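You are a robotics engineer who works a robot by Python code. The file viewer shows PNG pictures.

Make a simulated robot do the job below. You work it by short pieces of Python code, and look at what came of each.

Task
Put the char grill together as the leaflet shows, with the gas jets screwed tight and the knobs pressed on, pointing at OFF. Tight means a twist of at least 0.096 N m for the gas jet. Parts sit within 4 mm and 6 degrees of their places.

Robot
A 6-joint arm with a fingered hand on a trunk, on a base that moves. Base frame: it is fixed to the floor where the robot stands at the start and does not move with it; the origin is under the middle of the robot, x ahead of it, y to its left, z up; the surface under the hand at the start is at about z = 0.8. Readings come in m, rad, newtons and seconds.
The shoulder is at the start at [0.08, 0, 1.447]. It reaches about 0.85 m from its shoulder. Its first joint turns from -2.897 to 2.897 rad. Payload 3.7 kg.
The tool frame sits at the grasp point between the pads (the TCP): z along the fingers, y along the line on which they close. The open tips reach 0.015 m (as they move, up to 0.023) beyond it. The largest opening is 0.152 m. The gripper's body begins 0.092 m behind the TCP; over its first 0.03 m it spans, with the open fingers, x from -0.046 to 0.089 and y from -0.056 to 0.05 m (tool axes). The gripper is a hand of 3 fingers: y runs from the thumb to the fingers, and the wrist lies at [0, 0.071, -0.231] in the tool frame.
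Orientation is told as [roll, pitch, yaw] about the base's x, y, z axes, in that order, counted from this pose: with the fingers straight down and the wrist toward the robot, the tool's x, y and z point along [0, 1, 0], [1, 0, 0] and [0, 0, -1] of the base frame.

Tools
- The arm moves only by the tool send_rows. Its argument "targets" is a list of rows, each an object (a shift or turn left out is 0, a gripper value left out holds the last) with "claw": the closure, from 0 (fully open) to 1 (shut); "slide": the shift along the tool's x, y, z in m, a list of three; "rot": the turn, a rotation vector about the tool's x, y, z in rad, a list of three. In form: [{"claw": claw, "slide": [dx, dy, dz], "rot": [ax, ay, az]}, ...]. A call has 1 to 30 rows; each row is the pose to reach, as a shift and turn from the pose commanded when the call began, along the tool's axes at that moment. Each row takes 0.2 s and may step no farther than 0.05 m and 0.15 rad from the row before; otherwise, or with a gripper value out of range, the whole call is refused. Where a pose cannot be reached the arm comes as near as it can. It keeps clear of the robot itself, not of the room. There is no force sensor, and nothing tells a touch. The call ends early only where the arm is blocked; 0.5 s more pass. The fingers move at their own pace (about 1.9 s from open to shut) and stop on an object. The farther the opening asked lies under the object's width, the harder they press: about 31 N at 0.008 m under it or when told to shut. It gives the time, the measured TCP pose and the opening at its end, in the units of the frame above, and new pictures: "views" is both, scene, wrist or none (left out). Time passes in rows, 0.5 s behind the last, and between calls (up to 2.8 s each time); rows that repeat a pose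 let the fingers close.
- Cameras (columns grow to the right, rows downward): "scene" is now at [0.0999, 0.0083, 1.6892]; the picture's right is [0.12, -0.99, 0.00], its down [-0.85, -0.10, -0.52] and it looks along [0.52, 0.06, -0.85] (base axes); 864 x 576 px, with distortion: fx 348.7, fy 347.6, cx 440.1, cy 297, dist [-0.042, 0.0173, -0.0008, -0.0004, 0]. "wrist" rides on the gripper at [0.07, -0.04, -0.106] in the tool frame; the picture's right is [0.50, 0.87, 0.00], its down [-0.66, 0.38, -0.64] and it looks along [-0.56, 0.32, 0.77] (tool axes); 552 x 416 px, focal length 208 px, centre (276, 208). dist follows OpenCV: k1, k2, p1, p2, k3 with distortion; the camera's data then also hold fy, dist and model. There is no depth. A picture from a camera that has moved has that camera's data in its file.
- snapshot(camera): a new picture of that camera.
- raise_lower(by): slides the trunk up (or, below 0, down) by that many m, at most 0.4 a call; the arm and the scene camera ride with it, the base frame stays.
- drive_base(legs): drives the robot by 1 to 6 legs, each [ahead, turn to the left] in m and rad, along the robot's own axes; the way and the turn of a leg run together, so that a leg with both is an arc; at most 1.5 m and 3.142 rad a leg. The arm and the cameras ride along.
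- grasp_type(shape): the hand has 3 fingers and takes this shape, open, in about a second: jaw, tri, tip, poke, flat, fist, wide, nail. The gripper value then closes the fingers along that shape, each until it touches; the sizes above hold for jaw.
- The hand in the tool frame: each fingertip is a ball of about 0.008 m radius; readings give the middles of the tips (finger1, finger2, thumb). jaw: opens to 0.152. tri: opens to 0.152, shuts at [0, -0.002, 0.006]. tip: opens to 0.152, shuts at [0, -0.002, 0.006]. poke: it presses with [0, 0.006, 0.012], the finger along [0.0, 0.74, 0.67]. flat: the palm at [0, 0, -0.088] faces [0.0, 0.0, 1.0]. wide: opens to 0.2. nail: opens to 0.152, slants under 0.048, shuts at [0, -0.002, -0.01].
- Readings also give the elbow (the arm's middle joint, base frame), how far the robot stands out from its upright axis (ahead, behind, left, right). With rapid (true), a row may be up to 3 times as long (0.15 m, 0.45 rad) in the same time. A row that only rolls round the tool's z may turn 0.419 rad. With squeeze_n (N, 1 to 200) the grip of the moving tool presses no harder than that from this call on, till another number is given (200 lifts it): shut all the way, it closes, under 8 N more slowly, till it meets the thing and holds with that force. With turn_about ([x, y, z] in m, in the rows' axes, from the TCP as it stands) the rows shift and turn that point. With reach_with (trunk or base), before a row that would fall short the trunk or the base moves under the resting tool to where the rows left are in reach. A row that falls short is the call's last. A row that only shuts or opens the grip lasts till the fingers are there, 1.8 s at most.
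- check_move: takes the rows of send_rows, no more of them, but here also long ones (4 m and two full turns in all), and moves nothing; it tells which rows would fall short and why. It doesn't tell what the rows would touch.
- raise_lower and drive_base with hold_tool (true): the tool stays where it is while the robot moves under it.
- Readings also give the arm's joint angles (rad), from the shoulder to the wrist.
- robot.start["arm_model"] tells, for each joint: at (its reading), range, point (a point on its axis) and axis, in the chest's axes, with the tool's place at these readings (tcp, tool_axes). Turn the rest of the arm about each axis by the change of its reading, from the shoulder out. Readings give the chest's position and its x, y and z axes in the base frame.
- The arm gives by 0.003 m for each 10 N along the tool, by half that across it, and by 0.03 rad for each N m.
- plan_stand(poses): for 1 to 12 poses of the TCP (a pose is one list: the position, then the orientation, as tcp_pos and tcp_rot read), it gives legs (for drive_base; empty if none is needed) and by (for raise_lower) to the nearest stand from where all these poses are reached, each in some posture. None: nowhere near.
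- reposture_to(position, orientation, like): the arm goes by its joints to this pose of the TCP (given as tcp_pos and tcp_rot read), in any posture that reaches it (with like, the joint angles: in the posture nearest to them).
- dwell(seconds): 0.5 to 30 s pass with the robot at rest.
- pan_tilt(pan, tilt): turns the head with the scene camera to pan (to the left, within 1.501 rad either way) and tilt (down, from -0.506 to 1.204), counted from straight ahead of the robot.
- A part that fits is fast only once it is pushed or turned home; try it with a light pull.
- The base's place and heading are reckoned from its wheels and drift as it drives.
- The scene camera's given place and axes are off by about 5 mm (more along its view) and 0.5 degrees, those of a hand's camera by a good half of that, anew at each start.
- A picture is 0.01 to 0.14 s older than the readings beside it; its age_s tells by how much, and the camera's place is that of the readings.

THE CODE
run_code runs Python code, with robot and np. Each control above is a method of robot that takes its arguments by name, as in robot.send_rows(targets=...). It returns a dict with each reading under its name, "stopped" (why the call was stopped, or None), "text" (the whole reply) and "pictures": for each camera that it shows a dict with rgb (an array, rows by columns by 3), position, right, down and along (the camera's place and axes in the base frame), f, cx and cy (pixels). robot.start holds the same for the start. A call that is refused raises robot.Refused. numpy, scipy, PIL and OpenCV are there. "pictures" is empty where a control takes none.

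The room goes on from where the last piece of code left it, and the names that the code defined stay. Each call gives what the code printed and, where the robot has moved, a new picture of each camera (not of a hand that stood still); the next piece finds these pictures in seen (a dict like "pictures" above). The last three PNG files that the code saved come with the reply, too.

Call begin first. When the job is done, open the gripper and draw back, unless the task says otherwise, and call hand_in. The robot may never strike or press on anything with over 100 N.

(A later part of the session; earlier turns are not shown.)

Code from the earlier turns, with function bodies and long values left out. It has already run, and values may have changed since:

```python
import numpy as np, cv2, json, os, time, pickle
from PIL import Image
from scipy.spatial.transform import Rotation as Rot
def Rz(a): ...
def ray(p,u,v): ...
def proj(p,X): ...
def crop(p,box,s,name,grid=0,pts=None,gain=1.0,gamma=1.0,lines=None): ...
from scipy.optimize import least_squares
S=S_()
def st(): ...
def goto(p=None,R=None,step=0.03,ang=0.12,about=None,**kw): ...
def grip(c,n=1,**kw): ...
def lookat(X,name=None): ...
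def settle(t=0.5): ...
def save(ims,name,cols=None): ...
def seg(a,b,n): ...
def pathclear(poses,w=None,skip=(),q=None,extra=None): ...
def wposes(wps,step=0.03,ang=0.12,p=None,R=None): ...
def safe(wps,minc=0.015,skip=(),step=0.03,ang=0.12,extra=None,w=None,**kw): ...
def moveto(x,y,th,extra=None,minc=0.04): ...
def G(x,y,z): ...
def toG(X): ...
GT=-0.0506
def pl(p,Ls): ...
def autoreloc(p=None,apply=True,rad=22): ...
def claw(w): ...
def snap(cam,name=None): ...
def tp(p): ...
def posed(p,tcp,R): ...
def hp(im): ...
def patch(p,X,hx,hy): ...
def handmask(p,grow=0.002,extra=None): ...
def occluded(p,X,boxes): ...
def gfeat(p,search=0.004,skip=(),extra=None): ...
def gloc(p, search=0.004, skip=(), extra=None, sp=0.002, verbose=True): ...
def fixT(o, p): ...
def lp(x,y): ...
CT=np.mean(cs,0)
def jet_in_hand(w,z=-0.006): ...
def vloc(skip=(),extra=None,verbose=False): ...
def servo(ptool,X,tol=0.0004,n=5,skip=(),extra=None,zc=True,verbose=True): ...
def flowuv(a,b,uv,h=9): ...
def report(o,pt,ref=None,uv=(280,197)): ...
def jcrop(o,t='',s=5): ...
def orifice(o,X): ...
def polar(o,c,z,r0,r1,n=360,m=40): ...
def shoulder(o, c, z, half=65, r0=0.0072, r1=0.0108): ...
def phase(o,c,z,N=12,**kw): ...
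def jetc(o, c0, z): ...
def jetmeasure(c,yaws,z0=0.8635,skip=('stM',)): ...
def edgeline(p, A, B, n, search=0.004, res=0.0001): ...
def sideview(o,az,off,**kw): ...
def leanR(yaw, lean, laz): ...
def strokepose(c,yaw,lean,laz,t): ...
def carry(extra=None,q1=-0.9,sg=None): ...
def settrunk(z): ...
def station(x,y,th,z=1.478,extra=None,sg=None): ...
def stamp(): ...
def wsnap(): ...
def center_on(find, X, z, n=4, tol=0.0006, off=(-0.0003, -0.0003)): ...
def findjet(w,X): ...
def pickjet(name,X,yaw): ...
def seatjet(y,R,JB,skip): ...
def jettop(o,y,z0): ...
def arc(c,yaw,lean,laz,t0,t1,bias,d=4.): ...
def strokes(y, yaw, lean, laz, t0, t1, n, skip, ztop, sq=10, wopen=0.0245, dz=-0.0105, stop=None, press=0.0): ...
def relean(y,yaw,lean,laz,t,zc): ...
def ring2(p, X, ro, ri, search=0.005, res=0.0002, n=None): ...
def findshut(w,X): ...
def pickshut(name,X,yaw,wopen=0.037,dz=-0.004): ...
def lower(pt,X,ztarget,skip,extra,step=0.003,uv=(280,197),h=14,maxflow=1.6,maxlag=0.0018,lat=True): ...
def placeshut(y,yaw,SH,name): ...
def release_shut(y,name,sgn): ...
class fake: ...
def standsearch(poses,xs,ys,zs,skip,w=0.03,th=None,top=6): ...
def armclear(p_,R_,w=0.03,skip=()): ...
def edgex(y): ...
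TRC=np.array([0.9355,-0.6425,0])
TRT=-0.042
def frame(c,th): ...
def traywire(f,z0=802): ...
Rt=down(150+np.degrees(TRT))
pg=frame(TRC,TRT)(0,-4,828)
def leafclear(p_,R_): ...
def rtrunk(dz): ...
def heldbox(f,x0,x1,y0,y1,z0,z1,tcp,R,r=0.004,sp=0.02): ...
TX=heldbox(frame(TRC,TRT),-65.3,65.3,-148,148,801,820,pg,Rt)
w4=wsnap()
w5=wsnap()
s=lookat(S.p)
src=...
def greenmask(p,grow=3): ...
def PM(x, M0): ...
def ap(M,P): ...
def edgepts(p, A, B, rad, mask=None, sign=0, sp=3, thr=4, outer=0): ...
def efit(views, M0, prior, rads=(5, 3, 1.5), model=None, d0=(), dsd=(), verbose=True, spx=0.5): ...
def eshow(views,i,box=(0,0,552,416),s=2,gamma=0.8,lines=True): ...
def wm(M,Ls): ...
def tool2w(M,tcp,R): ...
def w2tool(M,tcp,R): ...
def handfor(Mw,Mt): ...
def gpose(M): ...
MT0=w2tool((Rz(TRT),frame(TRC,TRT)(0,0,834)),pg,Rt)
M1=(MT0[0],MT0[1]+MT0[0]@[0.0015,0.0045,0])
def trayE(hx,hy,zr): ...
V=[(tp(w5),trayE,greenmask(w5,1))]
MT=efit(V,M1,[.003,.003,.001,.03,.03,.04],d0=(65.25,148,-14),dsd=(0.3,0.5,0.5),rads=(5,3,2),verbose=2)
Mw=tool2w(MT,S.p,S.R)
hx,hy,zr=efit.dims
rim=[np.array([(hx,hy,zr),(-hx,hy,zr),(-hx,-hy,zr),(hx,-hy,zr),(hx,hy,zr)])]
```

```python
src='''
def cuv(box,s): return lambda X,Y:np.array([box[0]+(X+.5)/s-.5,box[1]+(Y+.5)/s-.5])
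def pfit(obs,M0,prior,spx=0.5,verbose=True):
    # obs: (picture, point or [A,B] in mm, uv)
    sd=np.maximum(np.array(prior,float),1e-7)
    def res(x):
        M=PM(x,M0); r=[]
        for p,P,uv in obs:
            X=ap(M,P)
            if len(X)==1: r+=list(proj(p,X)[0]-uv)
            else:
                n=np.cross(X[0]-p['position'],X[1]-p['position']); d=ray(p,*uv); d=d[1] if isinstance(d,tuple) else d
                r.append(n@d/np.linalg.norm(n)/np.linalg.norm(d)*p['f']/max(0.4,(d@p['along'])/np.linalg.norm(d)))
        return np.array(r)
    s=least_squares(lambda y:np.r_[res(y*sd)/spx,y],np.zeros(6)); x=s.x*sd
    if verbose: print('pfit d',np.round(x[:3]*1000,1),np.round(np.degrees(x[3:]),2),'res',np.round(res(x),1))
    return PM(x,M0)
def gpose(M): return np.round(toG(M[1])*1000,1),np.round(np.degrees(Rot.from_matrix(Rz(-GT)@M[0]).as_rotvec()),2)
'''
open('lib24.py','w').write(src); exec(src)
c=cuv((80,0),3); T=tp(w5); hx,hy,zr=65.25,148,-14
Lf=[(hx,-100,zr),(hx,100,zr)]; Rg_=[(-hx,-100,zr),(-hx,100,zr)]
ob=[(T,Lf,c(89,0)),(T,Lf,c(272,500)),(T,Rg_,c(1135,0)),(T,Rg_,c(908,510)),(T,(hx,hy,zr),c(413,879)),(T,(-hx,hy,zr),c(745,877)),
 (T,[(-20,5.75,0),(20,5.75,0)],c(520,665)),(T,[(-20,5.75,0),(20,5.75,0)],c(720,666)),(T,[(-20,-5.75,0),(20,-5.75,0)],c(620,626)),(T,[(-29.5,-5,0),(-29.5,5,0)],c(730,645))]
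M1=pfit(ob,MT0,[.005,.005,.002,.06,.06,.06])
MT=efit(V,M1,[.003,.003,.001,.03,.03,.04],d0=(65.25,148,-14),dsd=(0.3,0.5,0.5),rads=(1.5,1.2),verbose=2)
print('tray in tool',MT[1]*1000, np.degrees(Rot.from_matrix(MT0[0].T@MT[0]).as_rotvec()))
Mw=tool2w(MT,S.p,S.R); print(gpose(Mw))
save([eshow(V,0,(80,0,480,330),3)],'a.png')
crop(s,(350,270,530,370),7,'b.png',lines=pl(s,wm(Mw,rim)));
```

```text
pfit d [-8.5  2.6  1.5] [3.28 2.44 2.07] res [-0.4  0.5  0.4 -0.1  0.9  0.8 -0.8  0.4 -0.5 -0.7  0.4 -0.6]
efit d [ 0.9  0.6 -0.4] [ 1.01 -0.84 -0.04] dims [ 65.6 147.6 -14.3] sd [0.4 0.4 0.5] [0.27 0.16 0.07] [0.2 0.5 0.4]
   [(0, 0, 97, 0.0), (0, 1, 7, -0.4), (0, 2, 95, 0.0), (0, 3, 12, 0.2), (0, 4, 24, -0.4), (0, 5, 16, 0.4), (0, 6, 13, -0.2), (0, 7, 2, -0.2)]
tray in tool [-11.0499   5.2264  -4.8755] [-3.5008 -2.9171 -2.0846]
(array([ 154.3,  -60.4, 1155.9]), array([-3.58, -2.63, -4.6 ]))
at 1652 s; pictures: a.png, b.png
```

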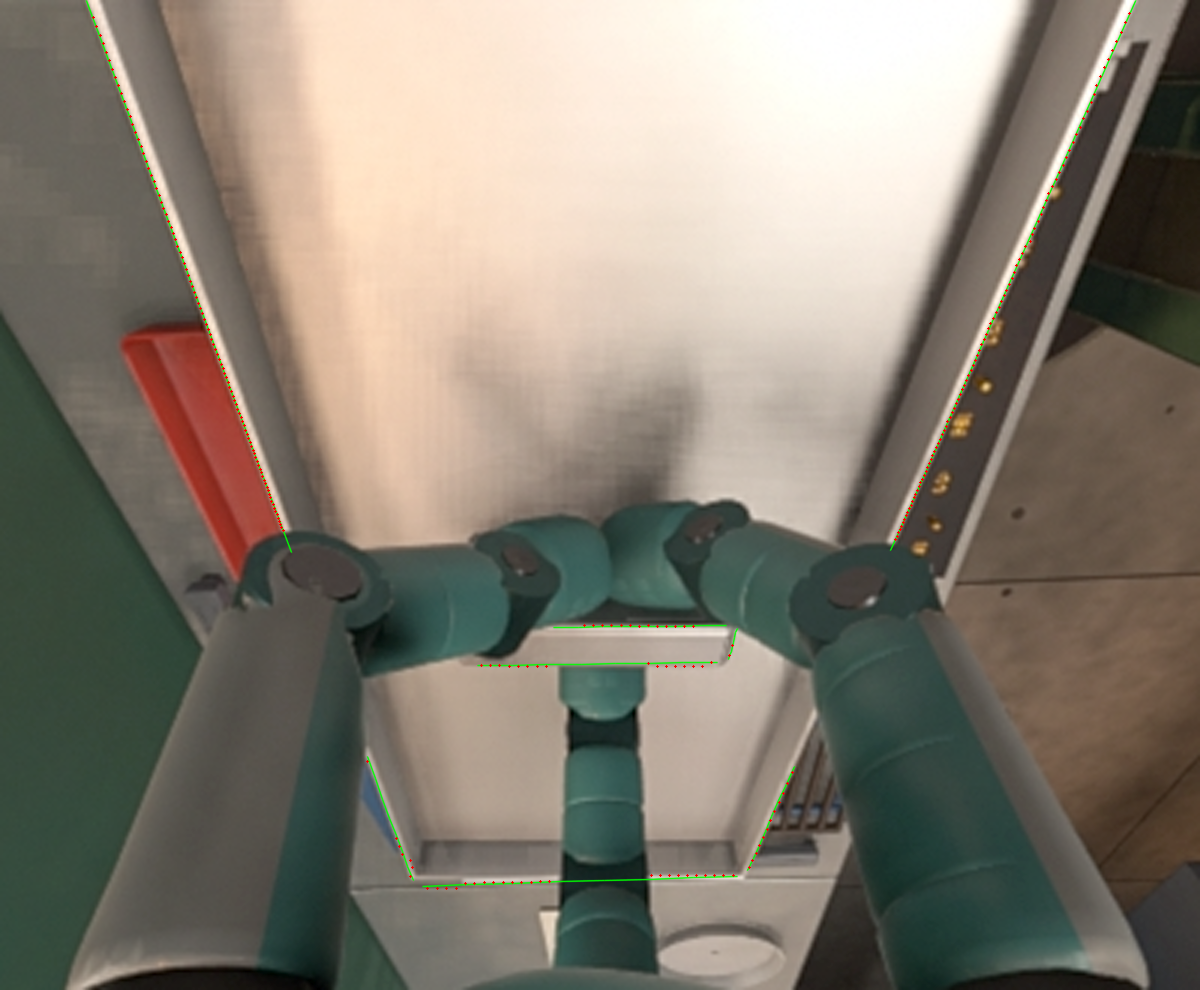

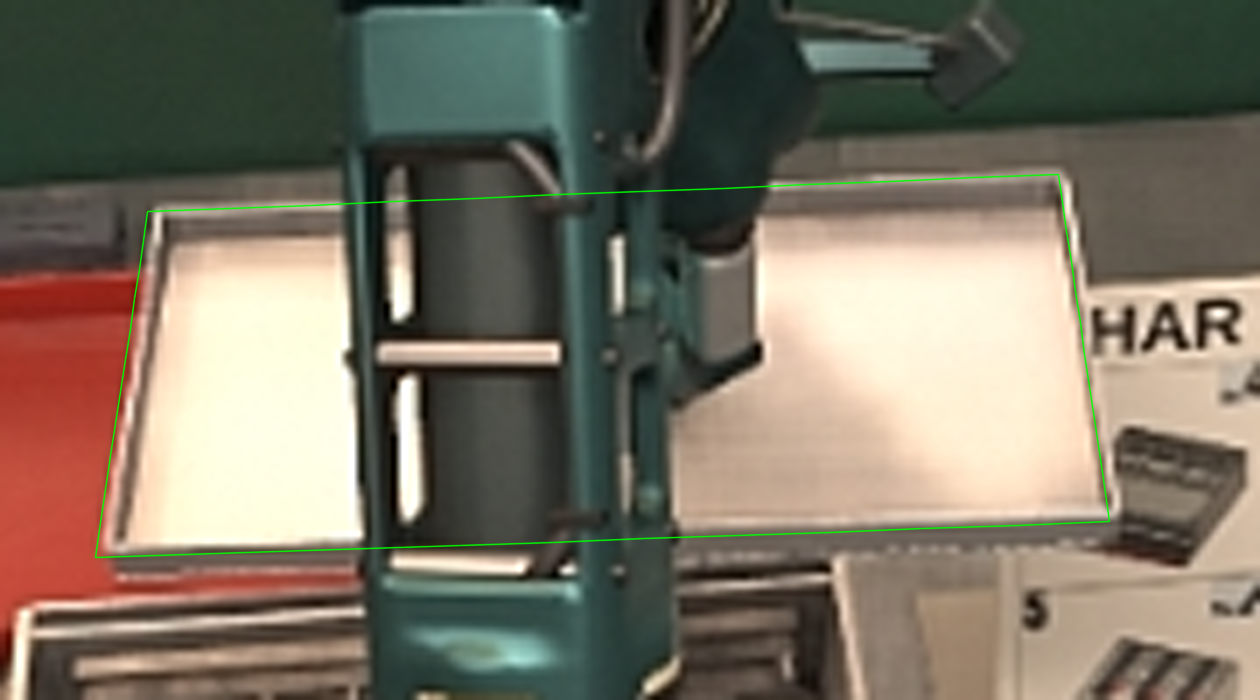

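```python
MT=M1
TRAYH=33.0  # fin top over the bottom, mm
TX=heldbox(lambda x,y,z:ap(MT,(x,y,z))[0],-65.3,65.3,-148,148,-TRAYH,-14,np.zeros(3),np.eye(3))
def traypose(zb,x=0.086,y=0): return handfor((Rz(GT),G(x,y,zb+TRAYH/1000)),MT)
p1,R1=traypose(1.10); p2,R2=traypose(0.96)
print(pathclear(wposes([(p1,R1),(p2,R2)]),extra=TX)); p3,R3=traypose(0.828); print(pathclear(wposes([(p1,R1),(p2,R2),(p3,R3)]),extra=TX,skip=('gfloor',)))
safe([(p1,R1),(p2,R2)],minc=0.015,extra=TX,step=0.02,ang=0.05); settle(); st()
w6=wsnap(); print(S.tips,[flowuv(w5,w6,uv) for uv in [(240,212),(322,212)]])
o=gloc(snap('wrist'),search=0.006,extra=TX,sp=0.004)
GW=[np.array([G(x/1000,y/1000,z/1000) for x,y,z in L]) for L in [[(-52,152.5,934.5),(197.5,152.5,934.5)],[(-52,158.5,934.5),(212,158.5,934.5)],[(15.5,-152,838.7),(15.5,152,838.7)],[(156,-152,860.5),(156,152,860.5)],[(178,-152,890),(178,152,890)],[(188.7,-139,917.5),(188.7,139,917.5)]]]
crop(o,(0,0,552,416),2.5,'a.png',lines=pl(o,GW+wm(tool2w(MT,o['tcp'],o['R']),rim)),gamma=0.8);
```

```text
(0.0267, 'gR', 0.14)
(0.0045, 'gR', 0.14)
t 1655.7 p [ 0.5856 -0.2139  0.9885] rpy [-0.04   -0.058   2.5973] w 0.0173 q [-0.15   0.232  0.     1.745 -0.311 -1.41  -2.583] chest [ 0.0846 -0.1974  1.477 ] base [ 0.0846 -0.1974 -0.1101]
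[[ 0.0054  0.0029  0.0039]
 [-0.0175  0.0117  0.0069]
 [-0.0002 -0.0076 -0.0002]] [(array([ 0.2, -0.2]), 0.96), (array([-0.2,  0.2]), 0.95)]
gloc ['kM', 'LOM'] rms 0.11 shift [-0.5 -0.3  0.1 -0.   0.2 -0.2] sd [0.72 1.05 0.59]
at 1656 s; pictures: scene, wrist, a.png
```

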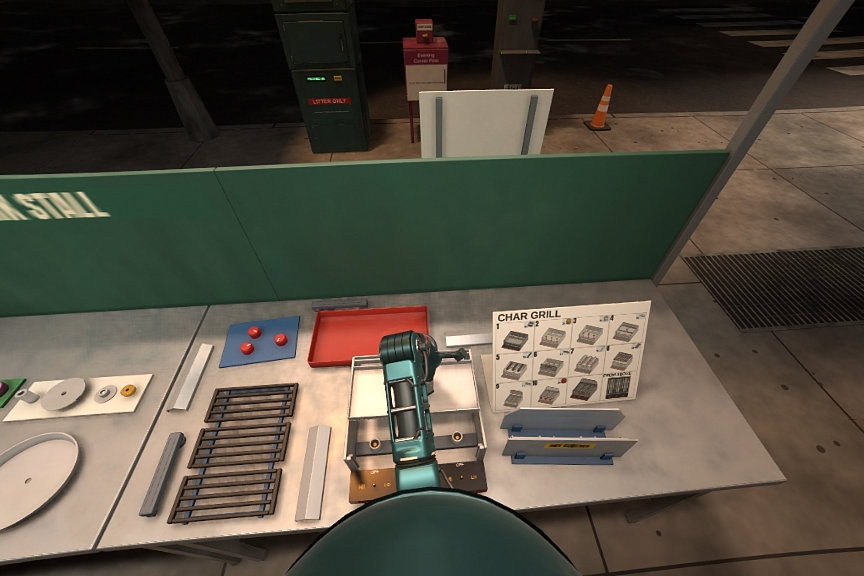

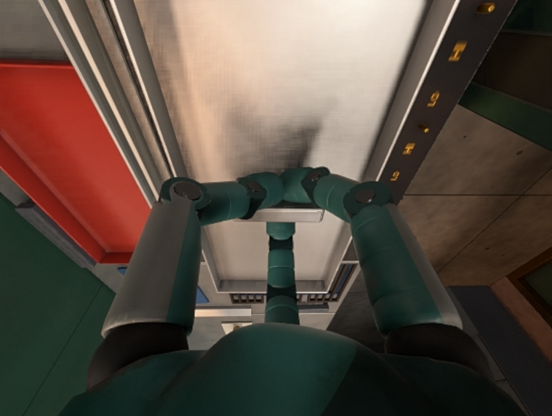

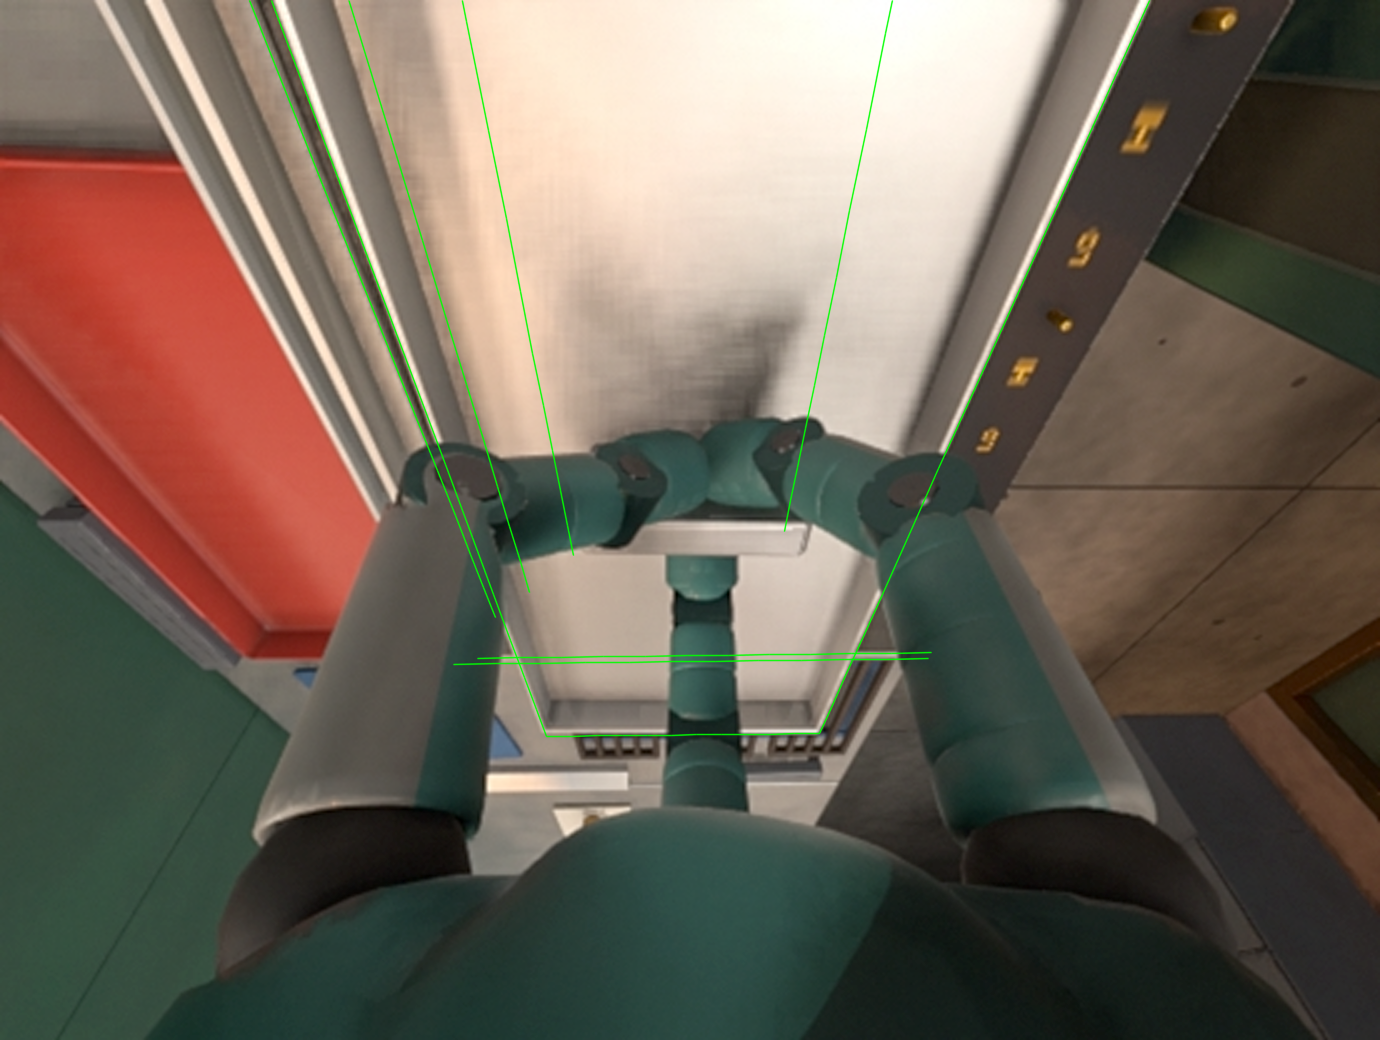

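```python
def gmove(p,R,**kw): return goto(p,R,**kw)
p2,R2=traypose(0.940); goto(p2,R2,step=0.008); settle()
o=gloc(snap('wrist'),search=0.004,extra=TX,sp=0.002)
V=[(tp(o),trayE,greenmask(o,1))]
M2=efit(V,MT,[.001,.001,.001,.01,.01,.01],d0=(65.25,148,-14),dsd=(0.3,0.5,0.5),rads=(1.5,1.2),verbose=2)
print(gpose(tool2w(MT,o['tcp'],o['R'])),gpose(tool2w(M2,o['tcp'],o['R'])))
s=lookat(G(0.086,0,0.93))
GW2=GW+[np.array([G(x/1000,y/1000,z/1000) for x,y,z in L]) for L in [[(-52,-152.5,934.5),(197.5,-152.5,934.5)],[(-52,-158.5,934.5),(212,-158.5,934.5)]]]
uv=proj(s,G(0.086,0,0.93))[0]; bx=(uv[0]-90,uv[1]-50,uv[0]+90,uv[1]+60)
save([crop(s,bx,7,None),crop(s,bx,7,None,lines=pl(s,GW2+wm(tool2w(MT,o['tcp'],o['R']),rim)))],'a.png',1)
save([eshow(V,0,(80,0,480,330),3)],'b.png')
```

```text
gloc ['kM', 'OFFM', 'LOM', 'kR', 'HIR'] rms 0.17 shift [-0.4  0.5 -0.   0.6  0.1  3. ] sd [0.45 0.61 0.43]
efit d [ 0.7 -0.2 -0.8] [ 0.14 -0.08  0.1 ] dims [ 65.2 147.8 -14.5] sd [0.4 0.3 0.5] [0.23 0.15 0.07] [0.2 0.5 0.4]
   [(0, 0, 98, -0.1), (0, 1, 14, -1.1), (0, 2, 96, -0.1), (0, 3, 12, 0.0), (0, 4, 24, -0.3), (0, 5, 16, 0.6), (0, 6, 15, -0.4), (0, 7, 3, 0.3)]
(array([ 84.7,  -0. , 972.4]), array([-0.1 ,  0.19, -0.25])) (array([ 84.6,  -0.8, 973.1]), array([-0.11,  0.03, -0.36]))
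at 1659 s; pictures: scene, wrist, a.png, b.png
```

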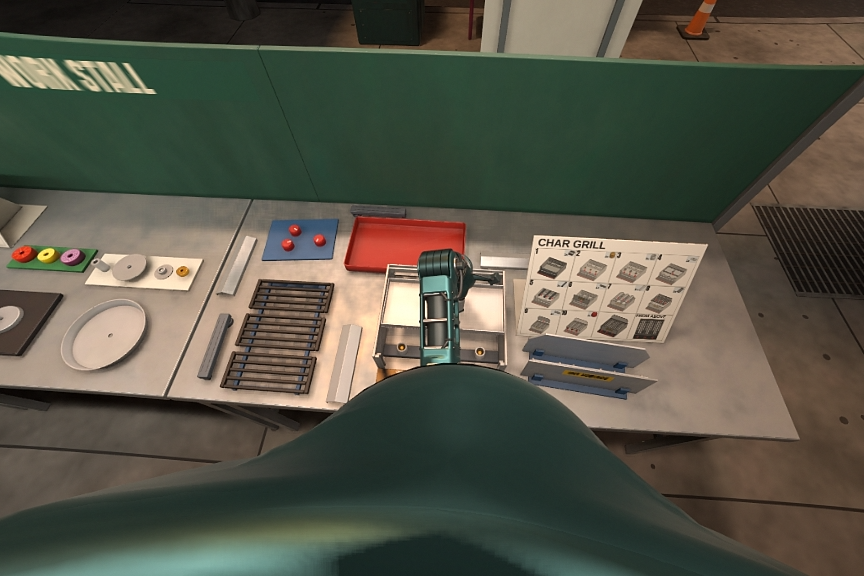

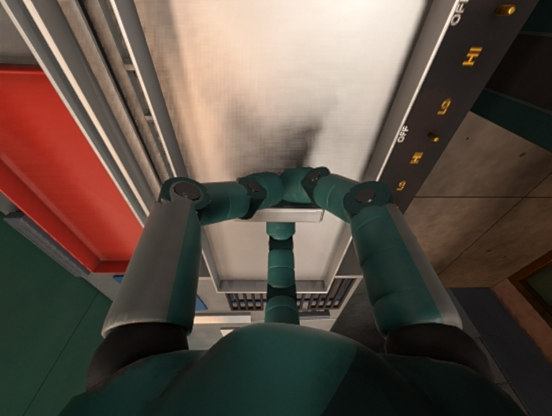

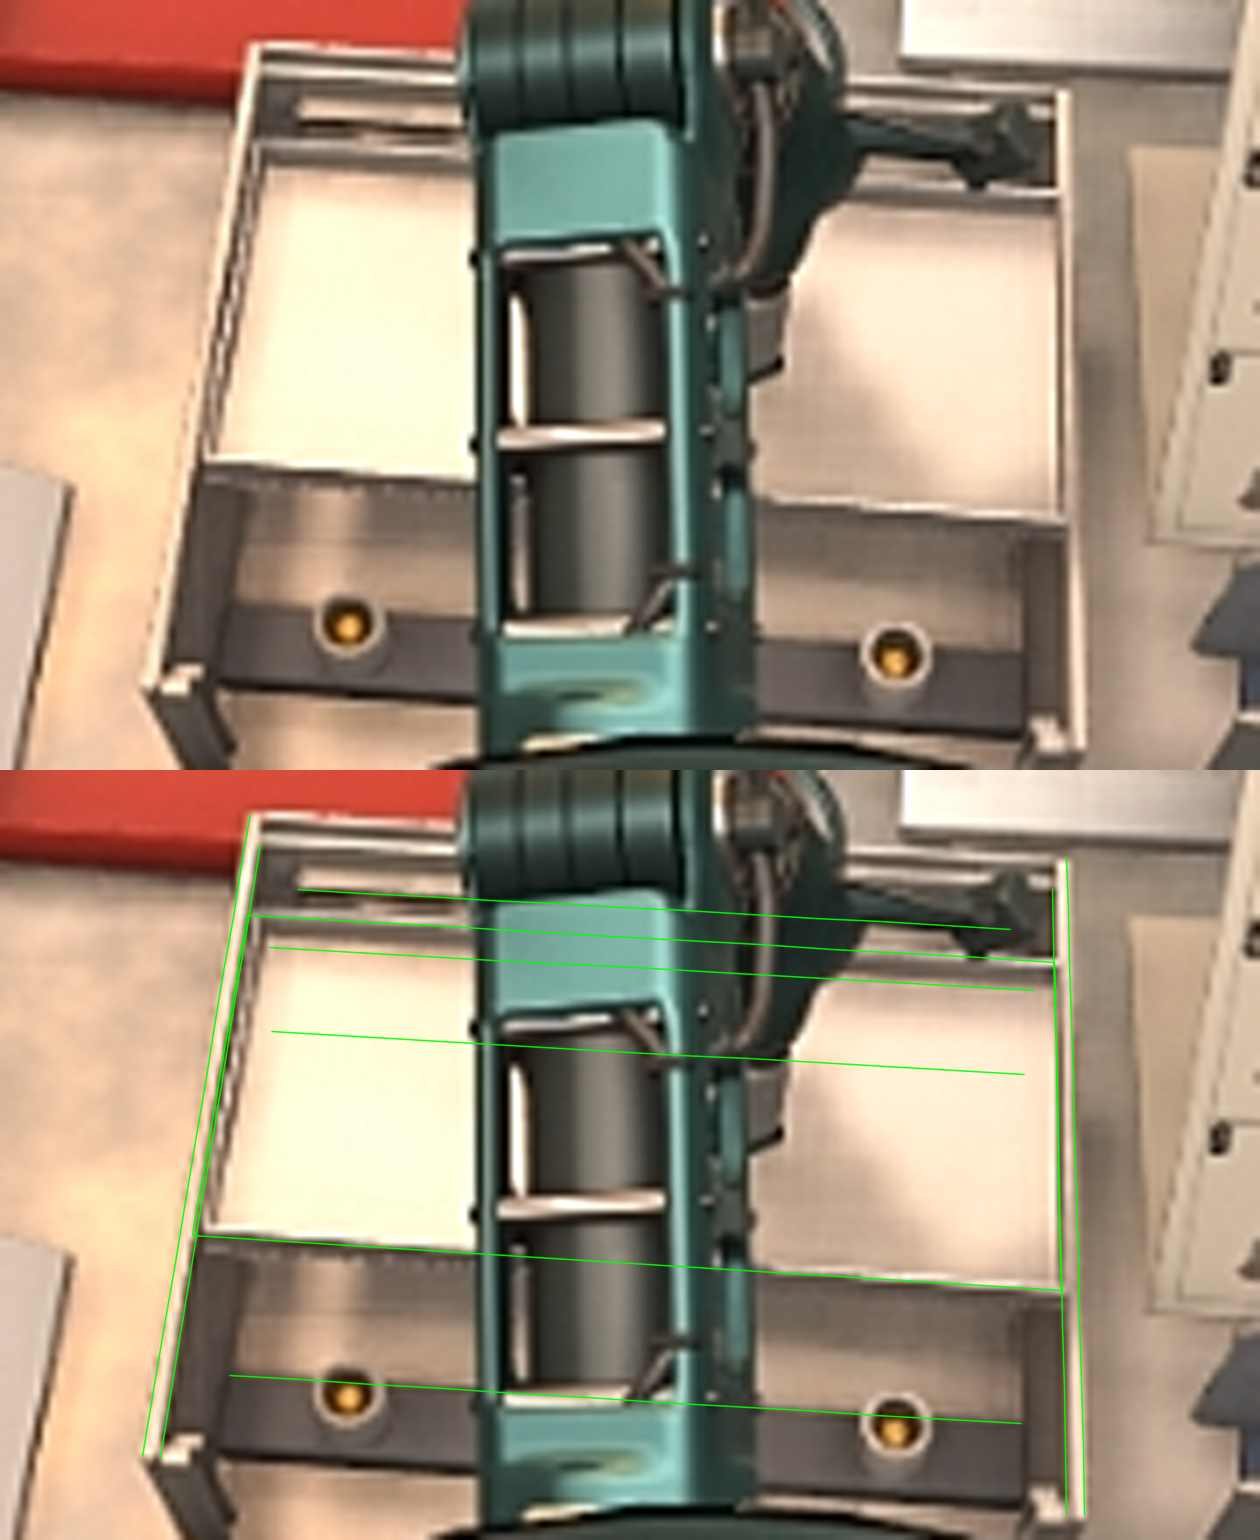

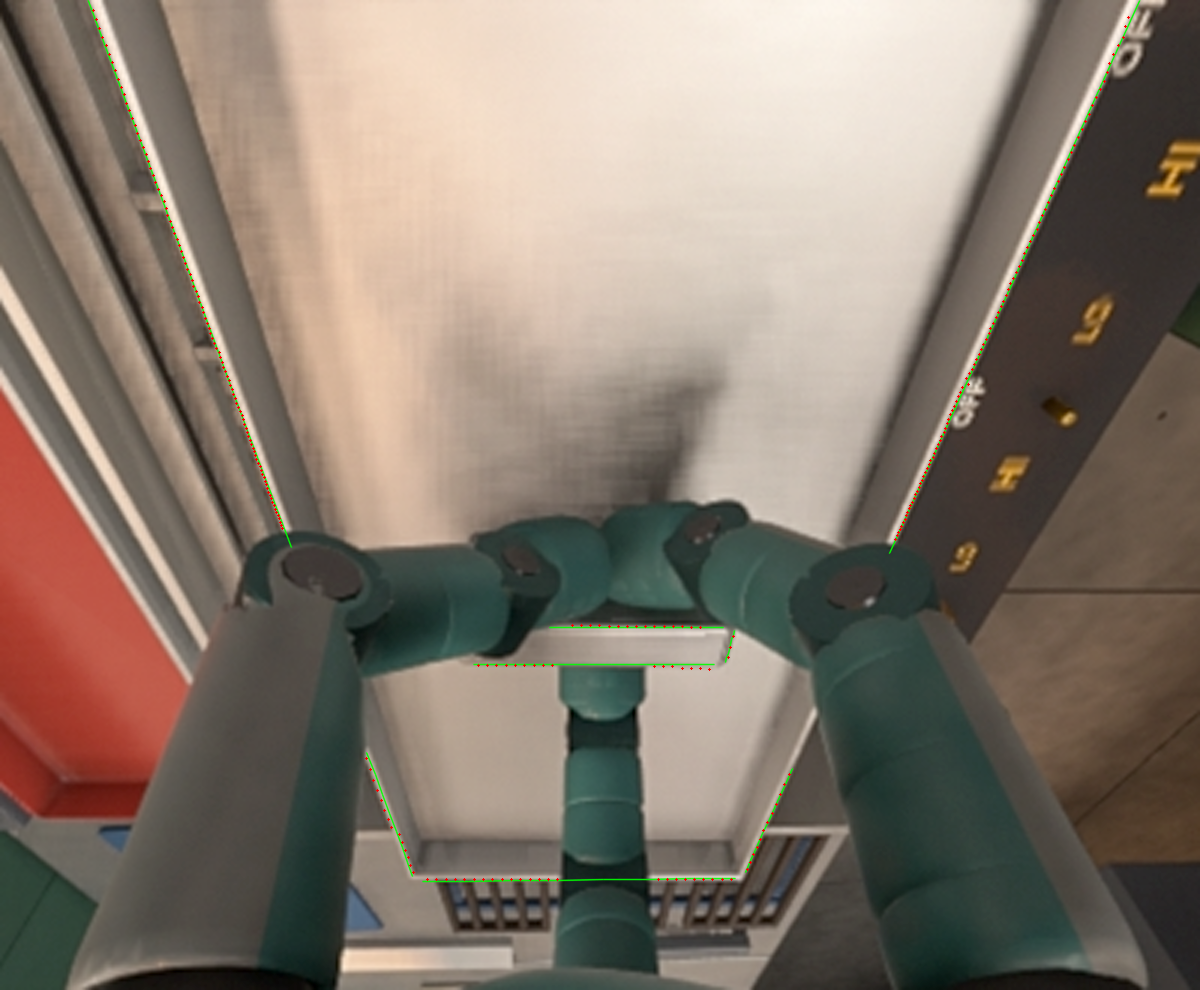

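```python
MT=M2; ref=o
def tstep(zb,y=0.0005,x=0.086):
    global bias,o
    p_,R_=traypose(zb,x,y); goto(p_+bias,R_,step=0.006); 
    w=snap('wrist')
    try: o=gloc(w,search=0.003,extra=TX,sp=0.001,verbose=False); n=len(o['F'])
    except RuntimeError: o=posed(w,(w['tcp']+w['position']-w['R']@CT)/2,w['R']); n=0
    V=[(tp(o),trayE,greenmask(o,1))]
    M=efit(V,MT,[.001,.001,.001,.02,.02,.02],d0=(65.2,147.8,-14.5),dsd=(0.01,0.01,0.01),rads=(2,1.2),verbose=0)
    d=np.degrees(Rot.from_matrix(MT[0].T@M[0]).as_rotvec()); g=gpose(tool2w(M,o['tcp'],o['R']))
    print('zb %.0f'%(zb*1000),n,'tray',g,'in hand',np.round((M[1]-MT[1])*1000,1),np.round(d,2),'lag',np.round((o['tcp']-p_-bias)*1000,1),S.w)
    if n>=2: bias[:2]-=0.5*(o['tcp']-p_)[:2]
    return np.abs(d).max()
bias=np.array([0.0008,0,0])
for zb in (0.936,0.932,0.928,0.92,0.905,0.89,0.875,0.866):
    if tstep(zb)>0.7: break
s=snap('scene')
save([crop(s,(bx[0],bx[1],bx[2],bx[3]),7,None)],'a.png',1)
crop(o,(0,0,552,416),2.5,'b.png',lines=pl(o,GW),gamma=0.8);
```

```text
zb 936 4 tray (array([ 86.5,   0.1, 969.7]), array([-0.04, -0.21, -0.65])) in hand [ 0.3 -0.1 -0.3] [ 0.1  -0.23 -0.17] lag [-0.4 -0.1  0.4] 0.0173
zb 932 4 tray (array([ 85.6,   1.4, 963.6]), array([-0.02, -0.23, -0.17])) in hand [ 0.3 -0.1 -0.3] [ 0.14 -0.33 -0.24] lag [-0.9  1.2 -1.6] 0.0173
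zb 928 5 tray (array([ 86.3,  -0.5, 960.6]), array([ 0.18, -0.31, -0.1 ])) in hand [ 0.3 -0.1 -0.3] [ 0.2  -0.31 -0.19] lag [-0.4 -0.2 -0.8] 0.0173
zb 920 4 tray (array([ 86.3,   0.1, 952.7]), array([ 0.28, -0.47, -0.26])) in hand [ 0.5 -0.1 -0.5] [ 0.34 -0.49 -0.27] lag [-0.1  0.2 -0.8] 0.0173
zb 905 4 tray (array([ 86.1,  -0. , 938.2]), array([ 0.36, -0.71, -0.14])) in hand [ 0.5  0.1 -0.4] [ 0.42 -0.71 -0.21] lag [ 0.   0.1 -0.1] 0.0173
at 1663 s; pictures: scene, wrist, a.png, b.png
```

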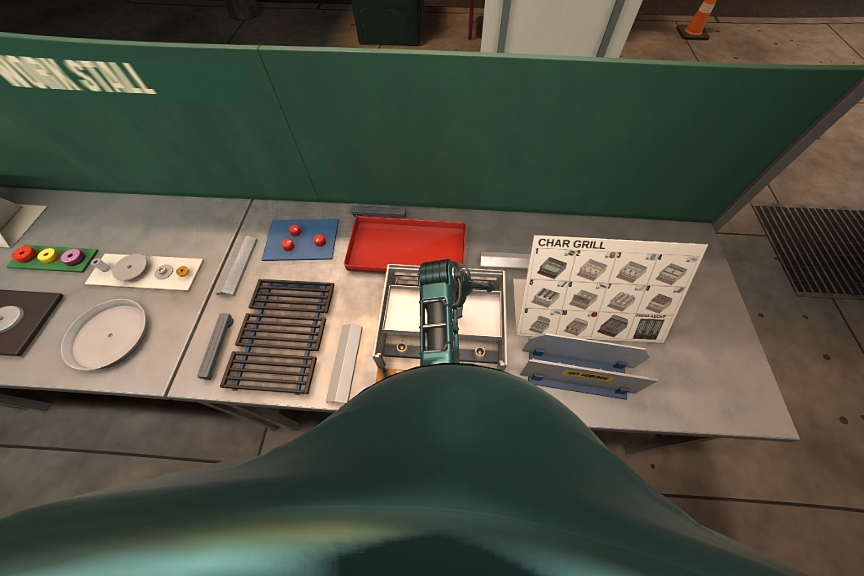

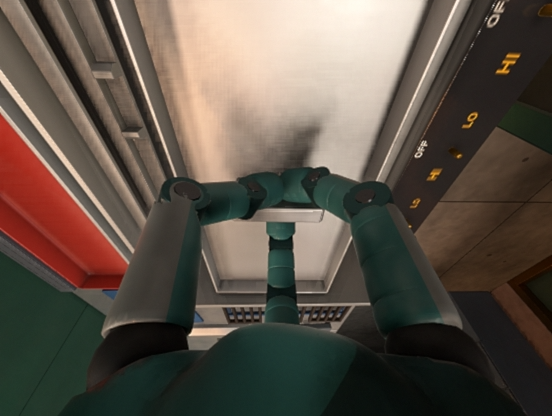

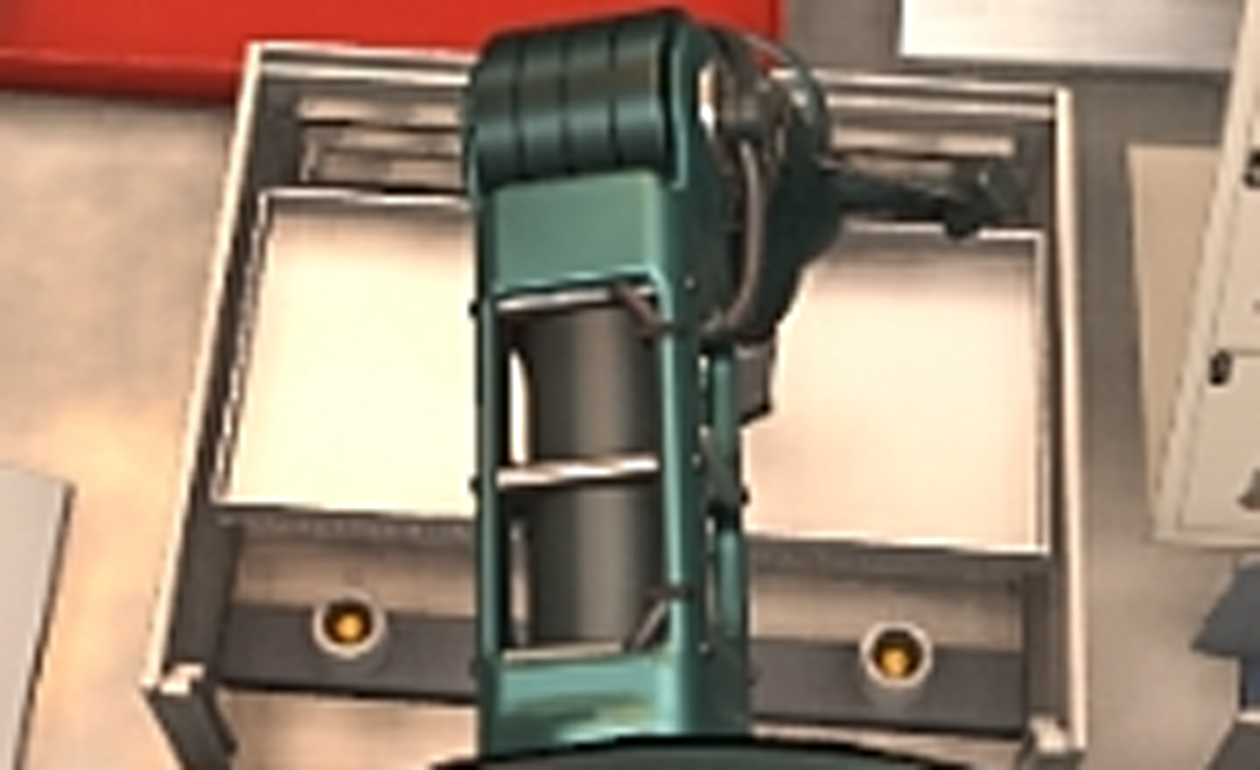

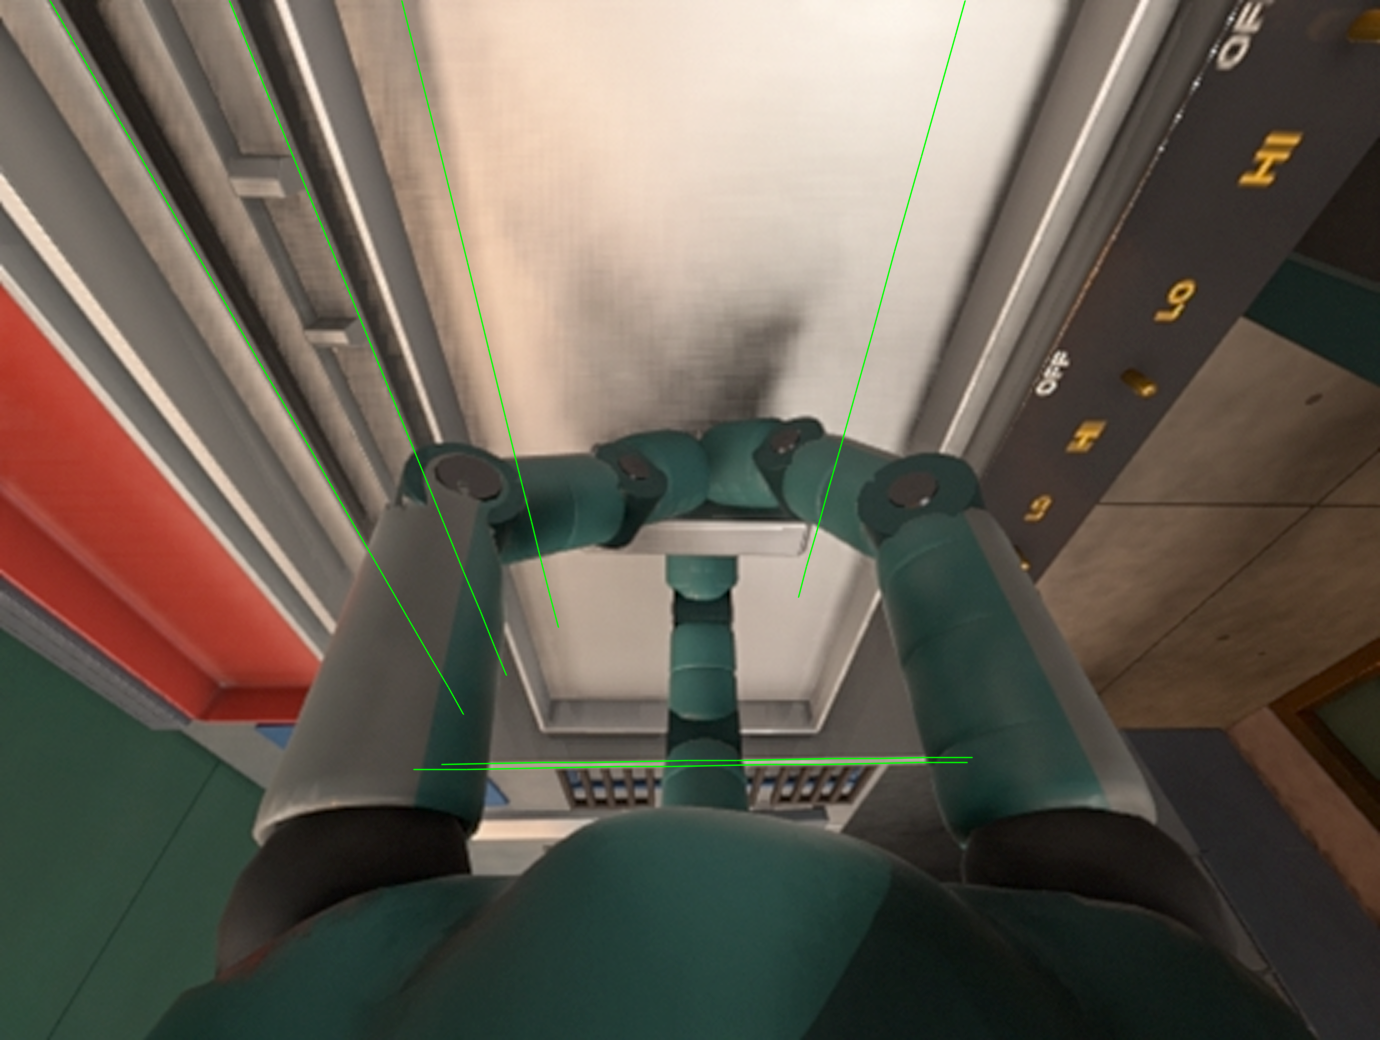

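```python
for zb in (0.89,0.875,0.868,0.864,0.860,0.855,0.847,0.840,0.836,0.832):
    if tstep(zb)>1.6: break
s=snap('scene')
save([crop(s,(bx[0],bx[1],bx[2],bx[3]),7,None)],'a.png',1)
crop(o,(0,0,552,416),2.5,'b.png',lines=pl(o,GW),gamma=0.8);
```

```text
zb 890 4 tray (array([ 85.3,   0.5, 922.1]), array([ 0.4 , -0.69, -0.19])) in hand [ 0.4  0.2 -0.3] [ 0.47 -0.73 -0.24] lag [-0.5  0.5 -1.2] 0.0173
zb 875 3 tray (array([ 84.6,  -0.2, 907.1]), array([ 0.19, -0.48, -0.21])) in hand [ 0.4  0.  -0.3] [ 0.36 -0.54 -0.28] lag [-1.5  0.  -1.2] 0.0173
zb 868 3 tray (array([ 85.5,   0.6, 899.1]), array([ 0.05, -0.24, -0.16])) in hand [ 0.3  0.1 -0.3] [ 0.35 -0.51 -0.29] lag [-1.2  0.6 -2.2] 0.0173
zb 864 3 tray (array([ 86.2,   1.3, 895.5]), array([ 0.1 , -0.43, -0.26])) in hand [ 0.3  0.1 -0.3] [ 0.32 -0.45 -0.32] lag [-0.6  1.3 -1.7] 0.0173
zb 860 3 tray (array([ 86.3,   0. , 891.8]), array([ 0.06, -0.35, -0.3 ])) in hand [ 0.3  0.1 -0.2] [ 0.29 -0.38 -0.33] lag [-0.3  0.5 -1.4] 0.0173
zb 855 3 tray (array([ 85.5,  -0.1, 887.2]), array([ 0.09, -0.33, -0.29])) in hand [ 0.3  0.1 -0.3] [ 0.32 -0.35 -0.33] lag [-0.9  0.4 -1. ] 0.0173
zb 847 3 tray (array([ 86.6,   0.7, 879.6]), array([-0.3 ,  0.18,  0.04])) in hand [-0.3  0.3  0.5] [-0.1   0.17  0.01] lag [0.1 0.2 0. ] 0.0173
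zb 840 3 tray (array([ 85.2,  -0.4, 873.2]), array([ 0.05, -0.39, -0.27])) in hand [ 0.4 -0.  -0.4] [ 0.26 -0.39 -0.31] lag [-1.  -0.2 -0.2] 0.0173
zb 836 2 tray (array([ 85.4,  -0.3, 868.7]), array([ 0.02, -0.31, -0.3 ])) in hand [ 0.4 -0.1 -0.3] [ 0.24 -0.35 -0.32] lag [-1.2 -0.3 -0.6] 0.0173
zb 832 2 tray (array([ 85.6,   1. , 864. ]), array([ 0.  , -0.29, -0.3 ])) in hand [ 0.3 -0.1 -0.3] [ 0.23 -0.33 -0.32] lag [-1.2  0.7 -1.2] 0.0173
at 1670 s; pictures: scene, wrist, a.png, b.png
```

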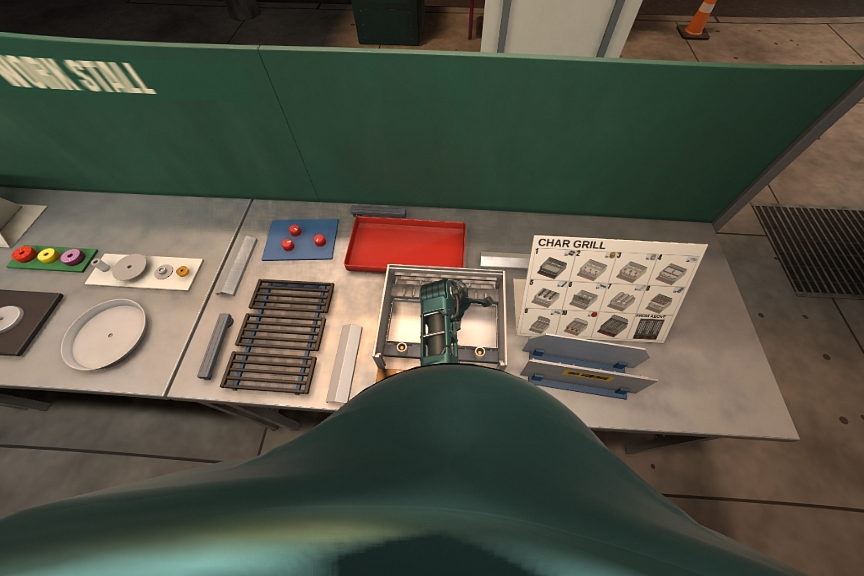

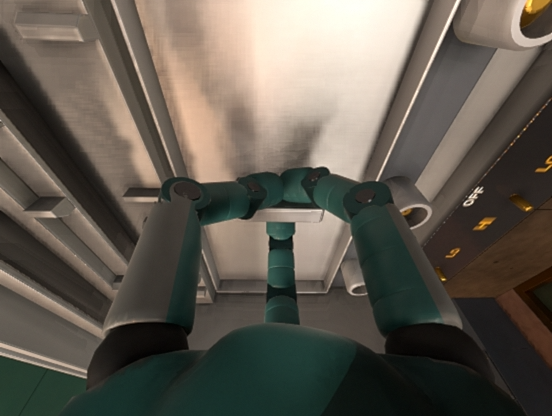

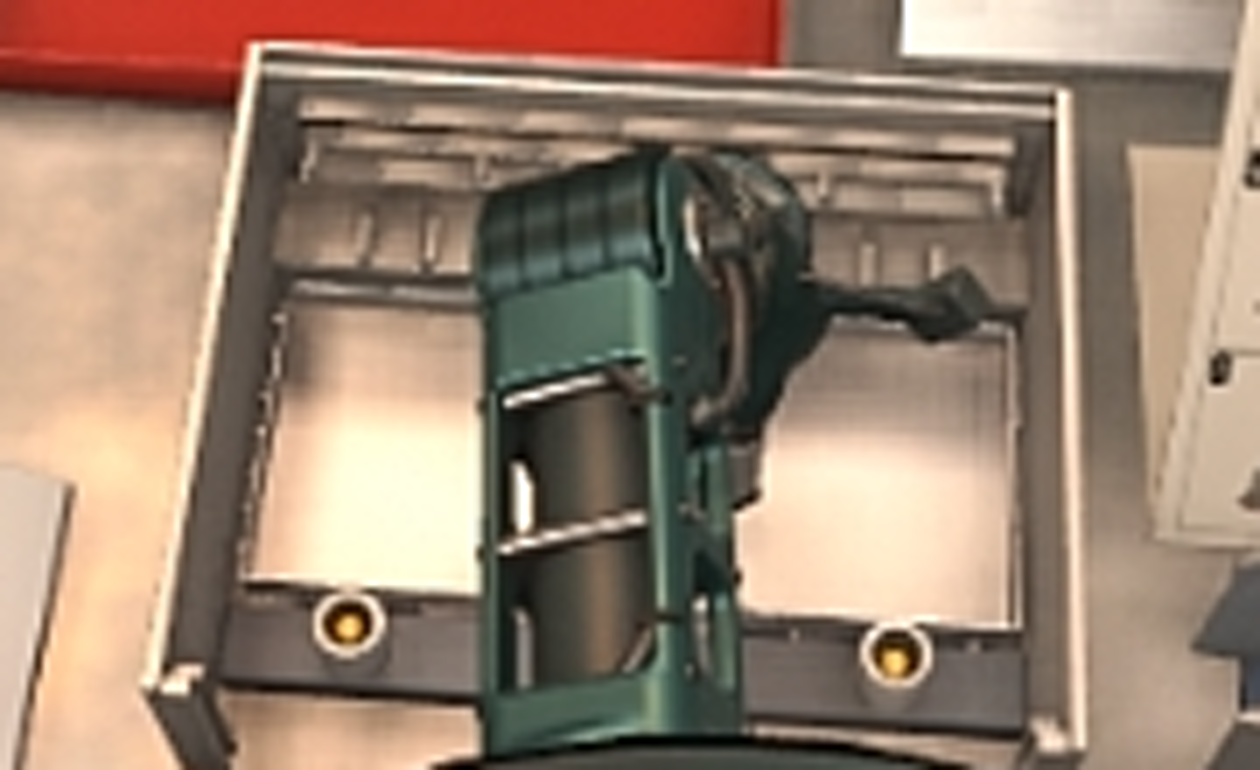

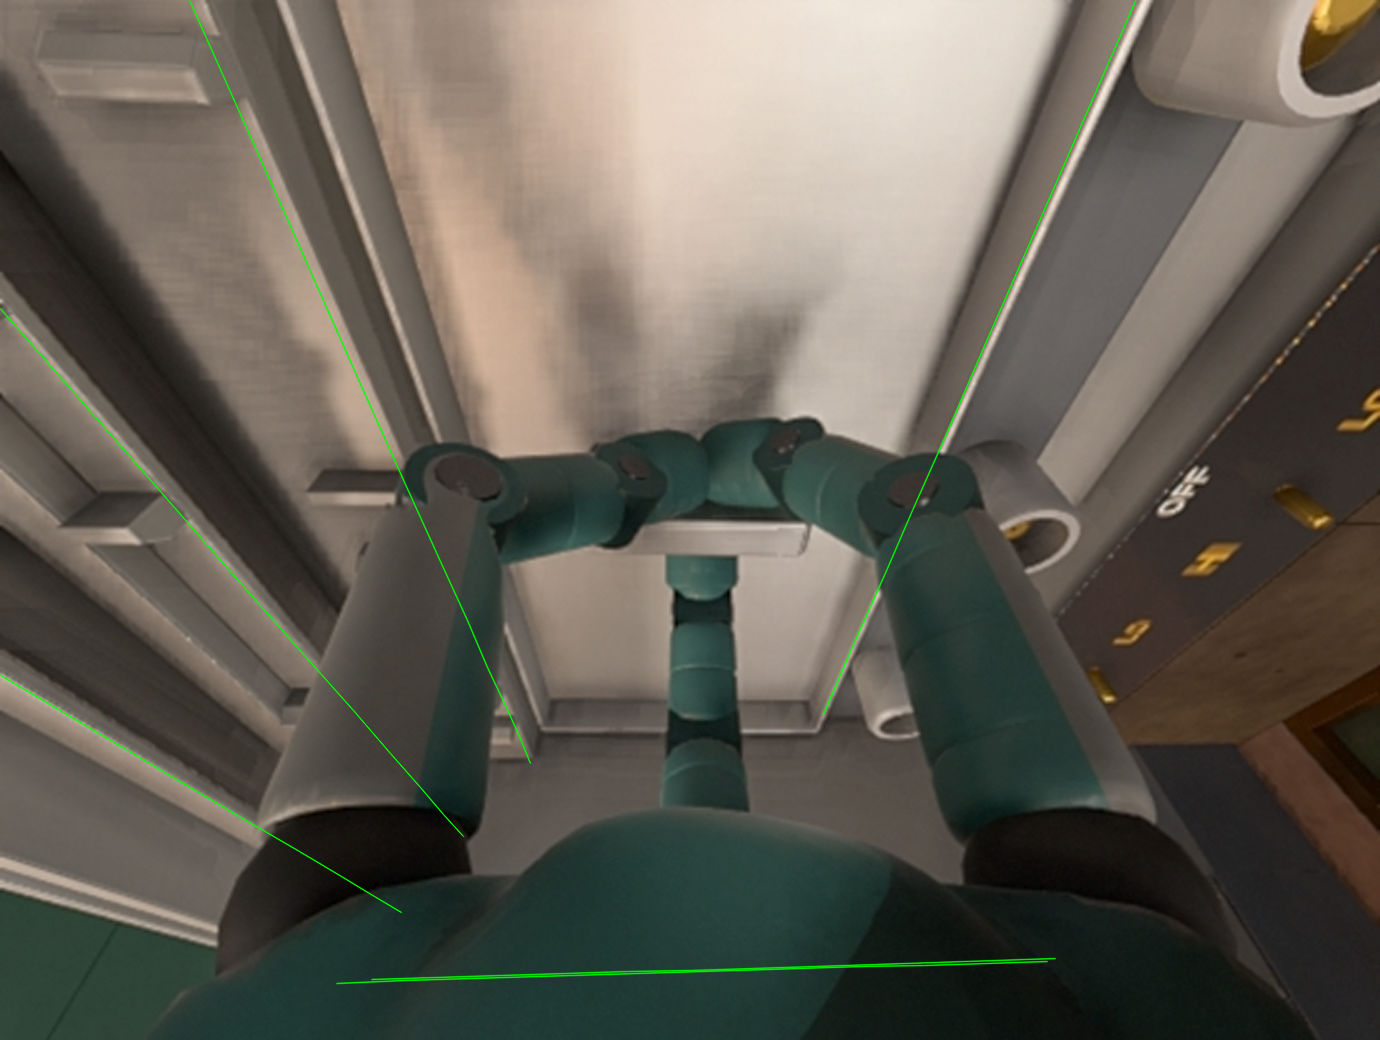

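```python
for zb in (0.830,0.828,0.8265,0.825):
    if tstep(zb,y=0.0015)>1.6: break
oa=o
grip(1.0,squeeze_n=2); grip(1.0,n=3); print(S.tips); ob_=wsnap()
grip(claw(0.045)); grip(claw(0.045),n=2); print(S.tips,S.w)
o=gloc(snap('wrist'),search=0.003,extra=TX,sp=0.001)
save([crop(x,(150,150,410,320),3,None,gamma=0.8) for x in (oa,ob_,o)],'a.png',2)
```

```text
zb 830 2 tray (array([ 85.5,   1.9, 862.7]), array([ 0.02, -0.27, -0.3 ])) in hand [ 0.3 -0.1 -0.3] [ 0.24 -0.28 -0.3 ] lag [-1.4  1.1 -0.6] 0.0173
zb 828 2 tray (array([ 85.8,   0.9, 860. ]), array([ 0.08, -0.1 , -0.29])) in hand [ 0.3 -0.1 -0.3] [ 0.2  -0.22 -0.33] lag [-1.5  0.5 -1.3] 0.0173
zb 826 2 tray (array([ 87. ,   0.9, 859.5]), array([ 0.12, -0.3 , -0.19])) in hand [ 0.4 -0.1 -0.4] [ 0.22 -0.27 -0.34] lag [-0.2  0.3 -0.4] 0.0173
zb 825 2 tray (array([ 85.7,   1.2, 857.3]), array([ 0.12, -0.36, -0.17])) in hand [ 0.3 -0.2 -0.4] [ 0.22 -0.37 -0.31] lag [-1.   0.6 -1.1] 0.0174
[[ 0.0076  0.0049  0.0044]
 [-0.0189  0.0112  0.0073]
 [ 0.0004 -0.0191  0.0055]]
[[ 0.0272  0.0152  0.0062]
 [-0.0265  0.0151  0.0059]
 [-0.0002 -0.0307  0.0067]] 0.0452
gloc ['kM', 'OFFM'] rms 0.11 shift [-0.7 -0.3  0.1 -0.1  0.2 -0.1] sd [0.63 0.57 0.42]
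at 1675 s; pictures: scene, wrist, a.png
```

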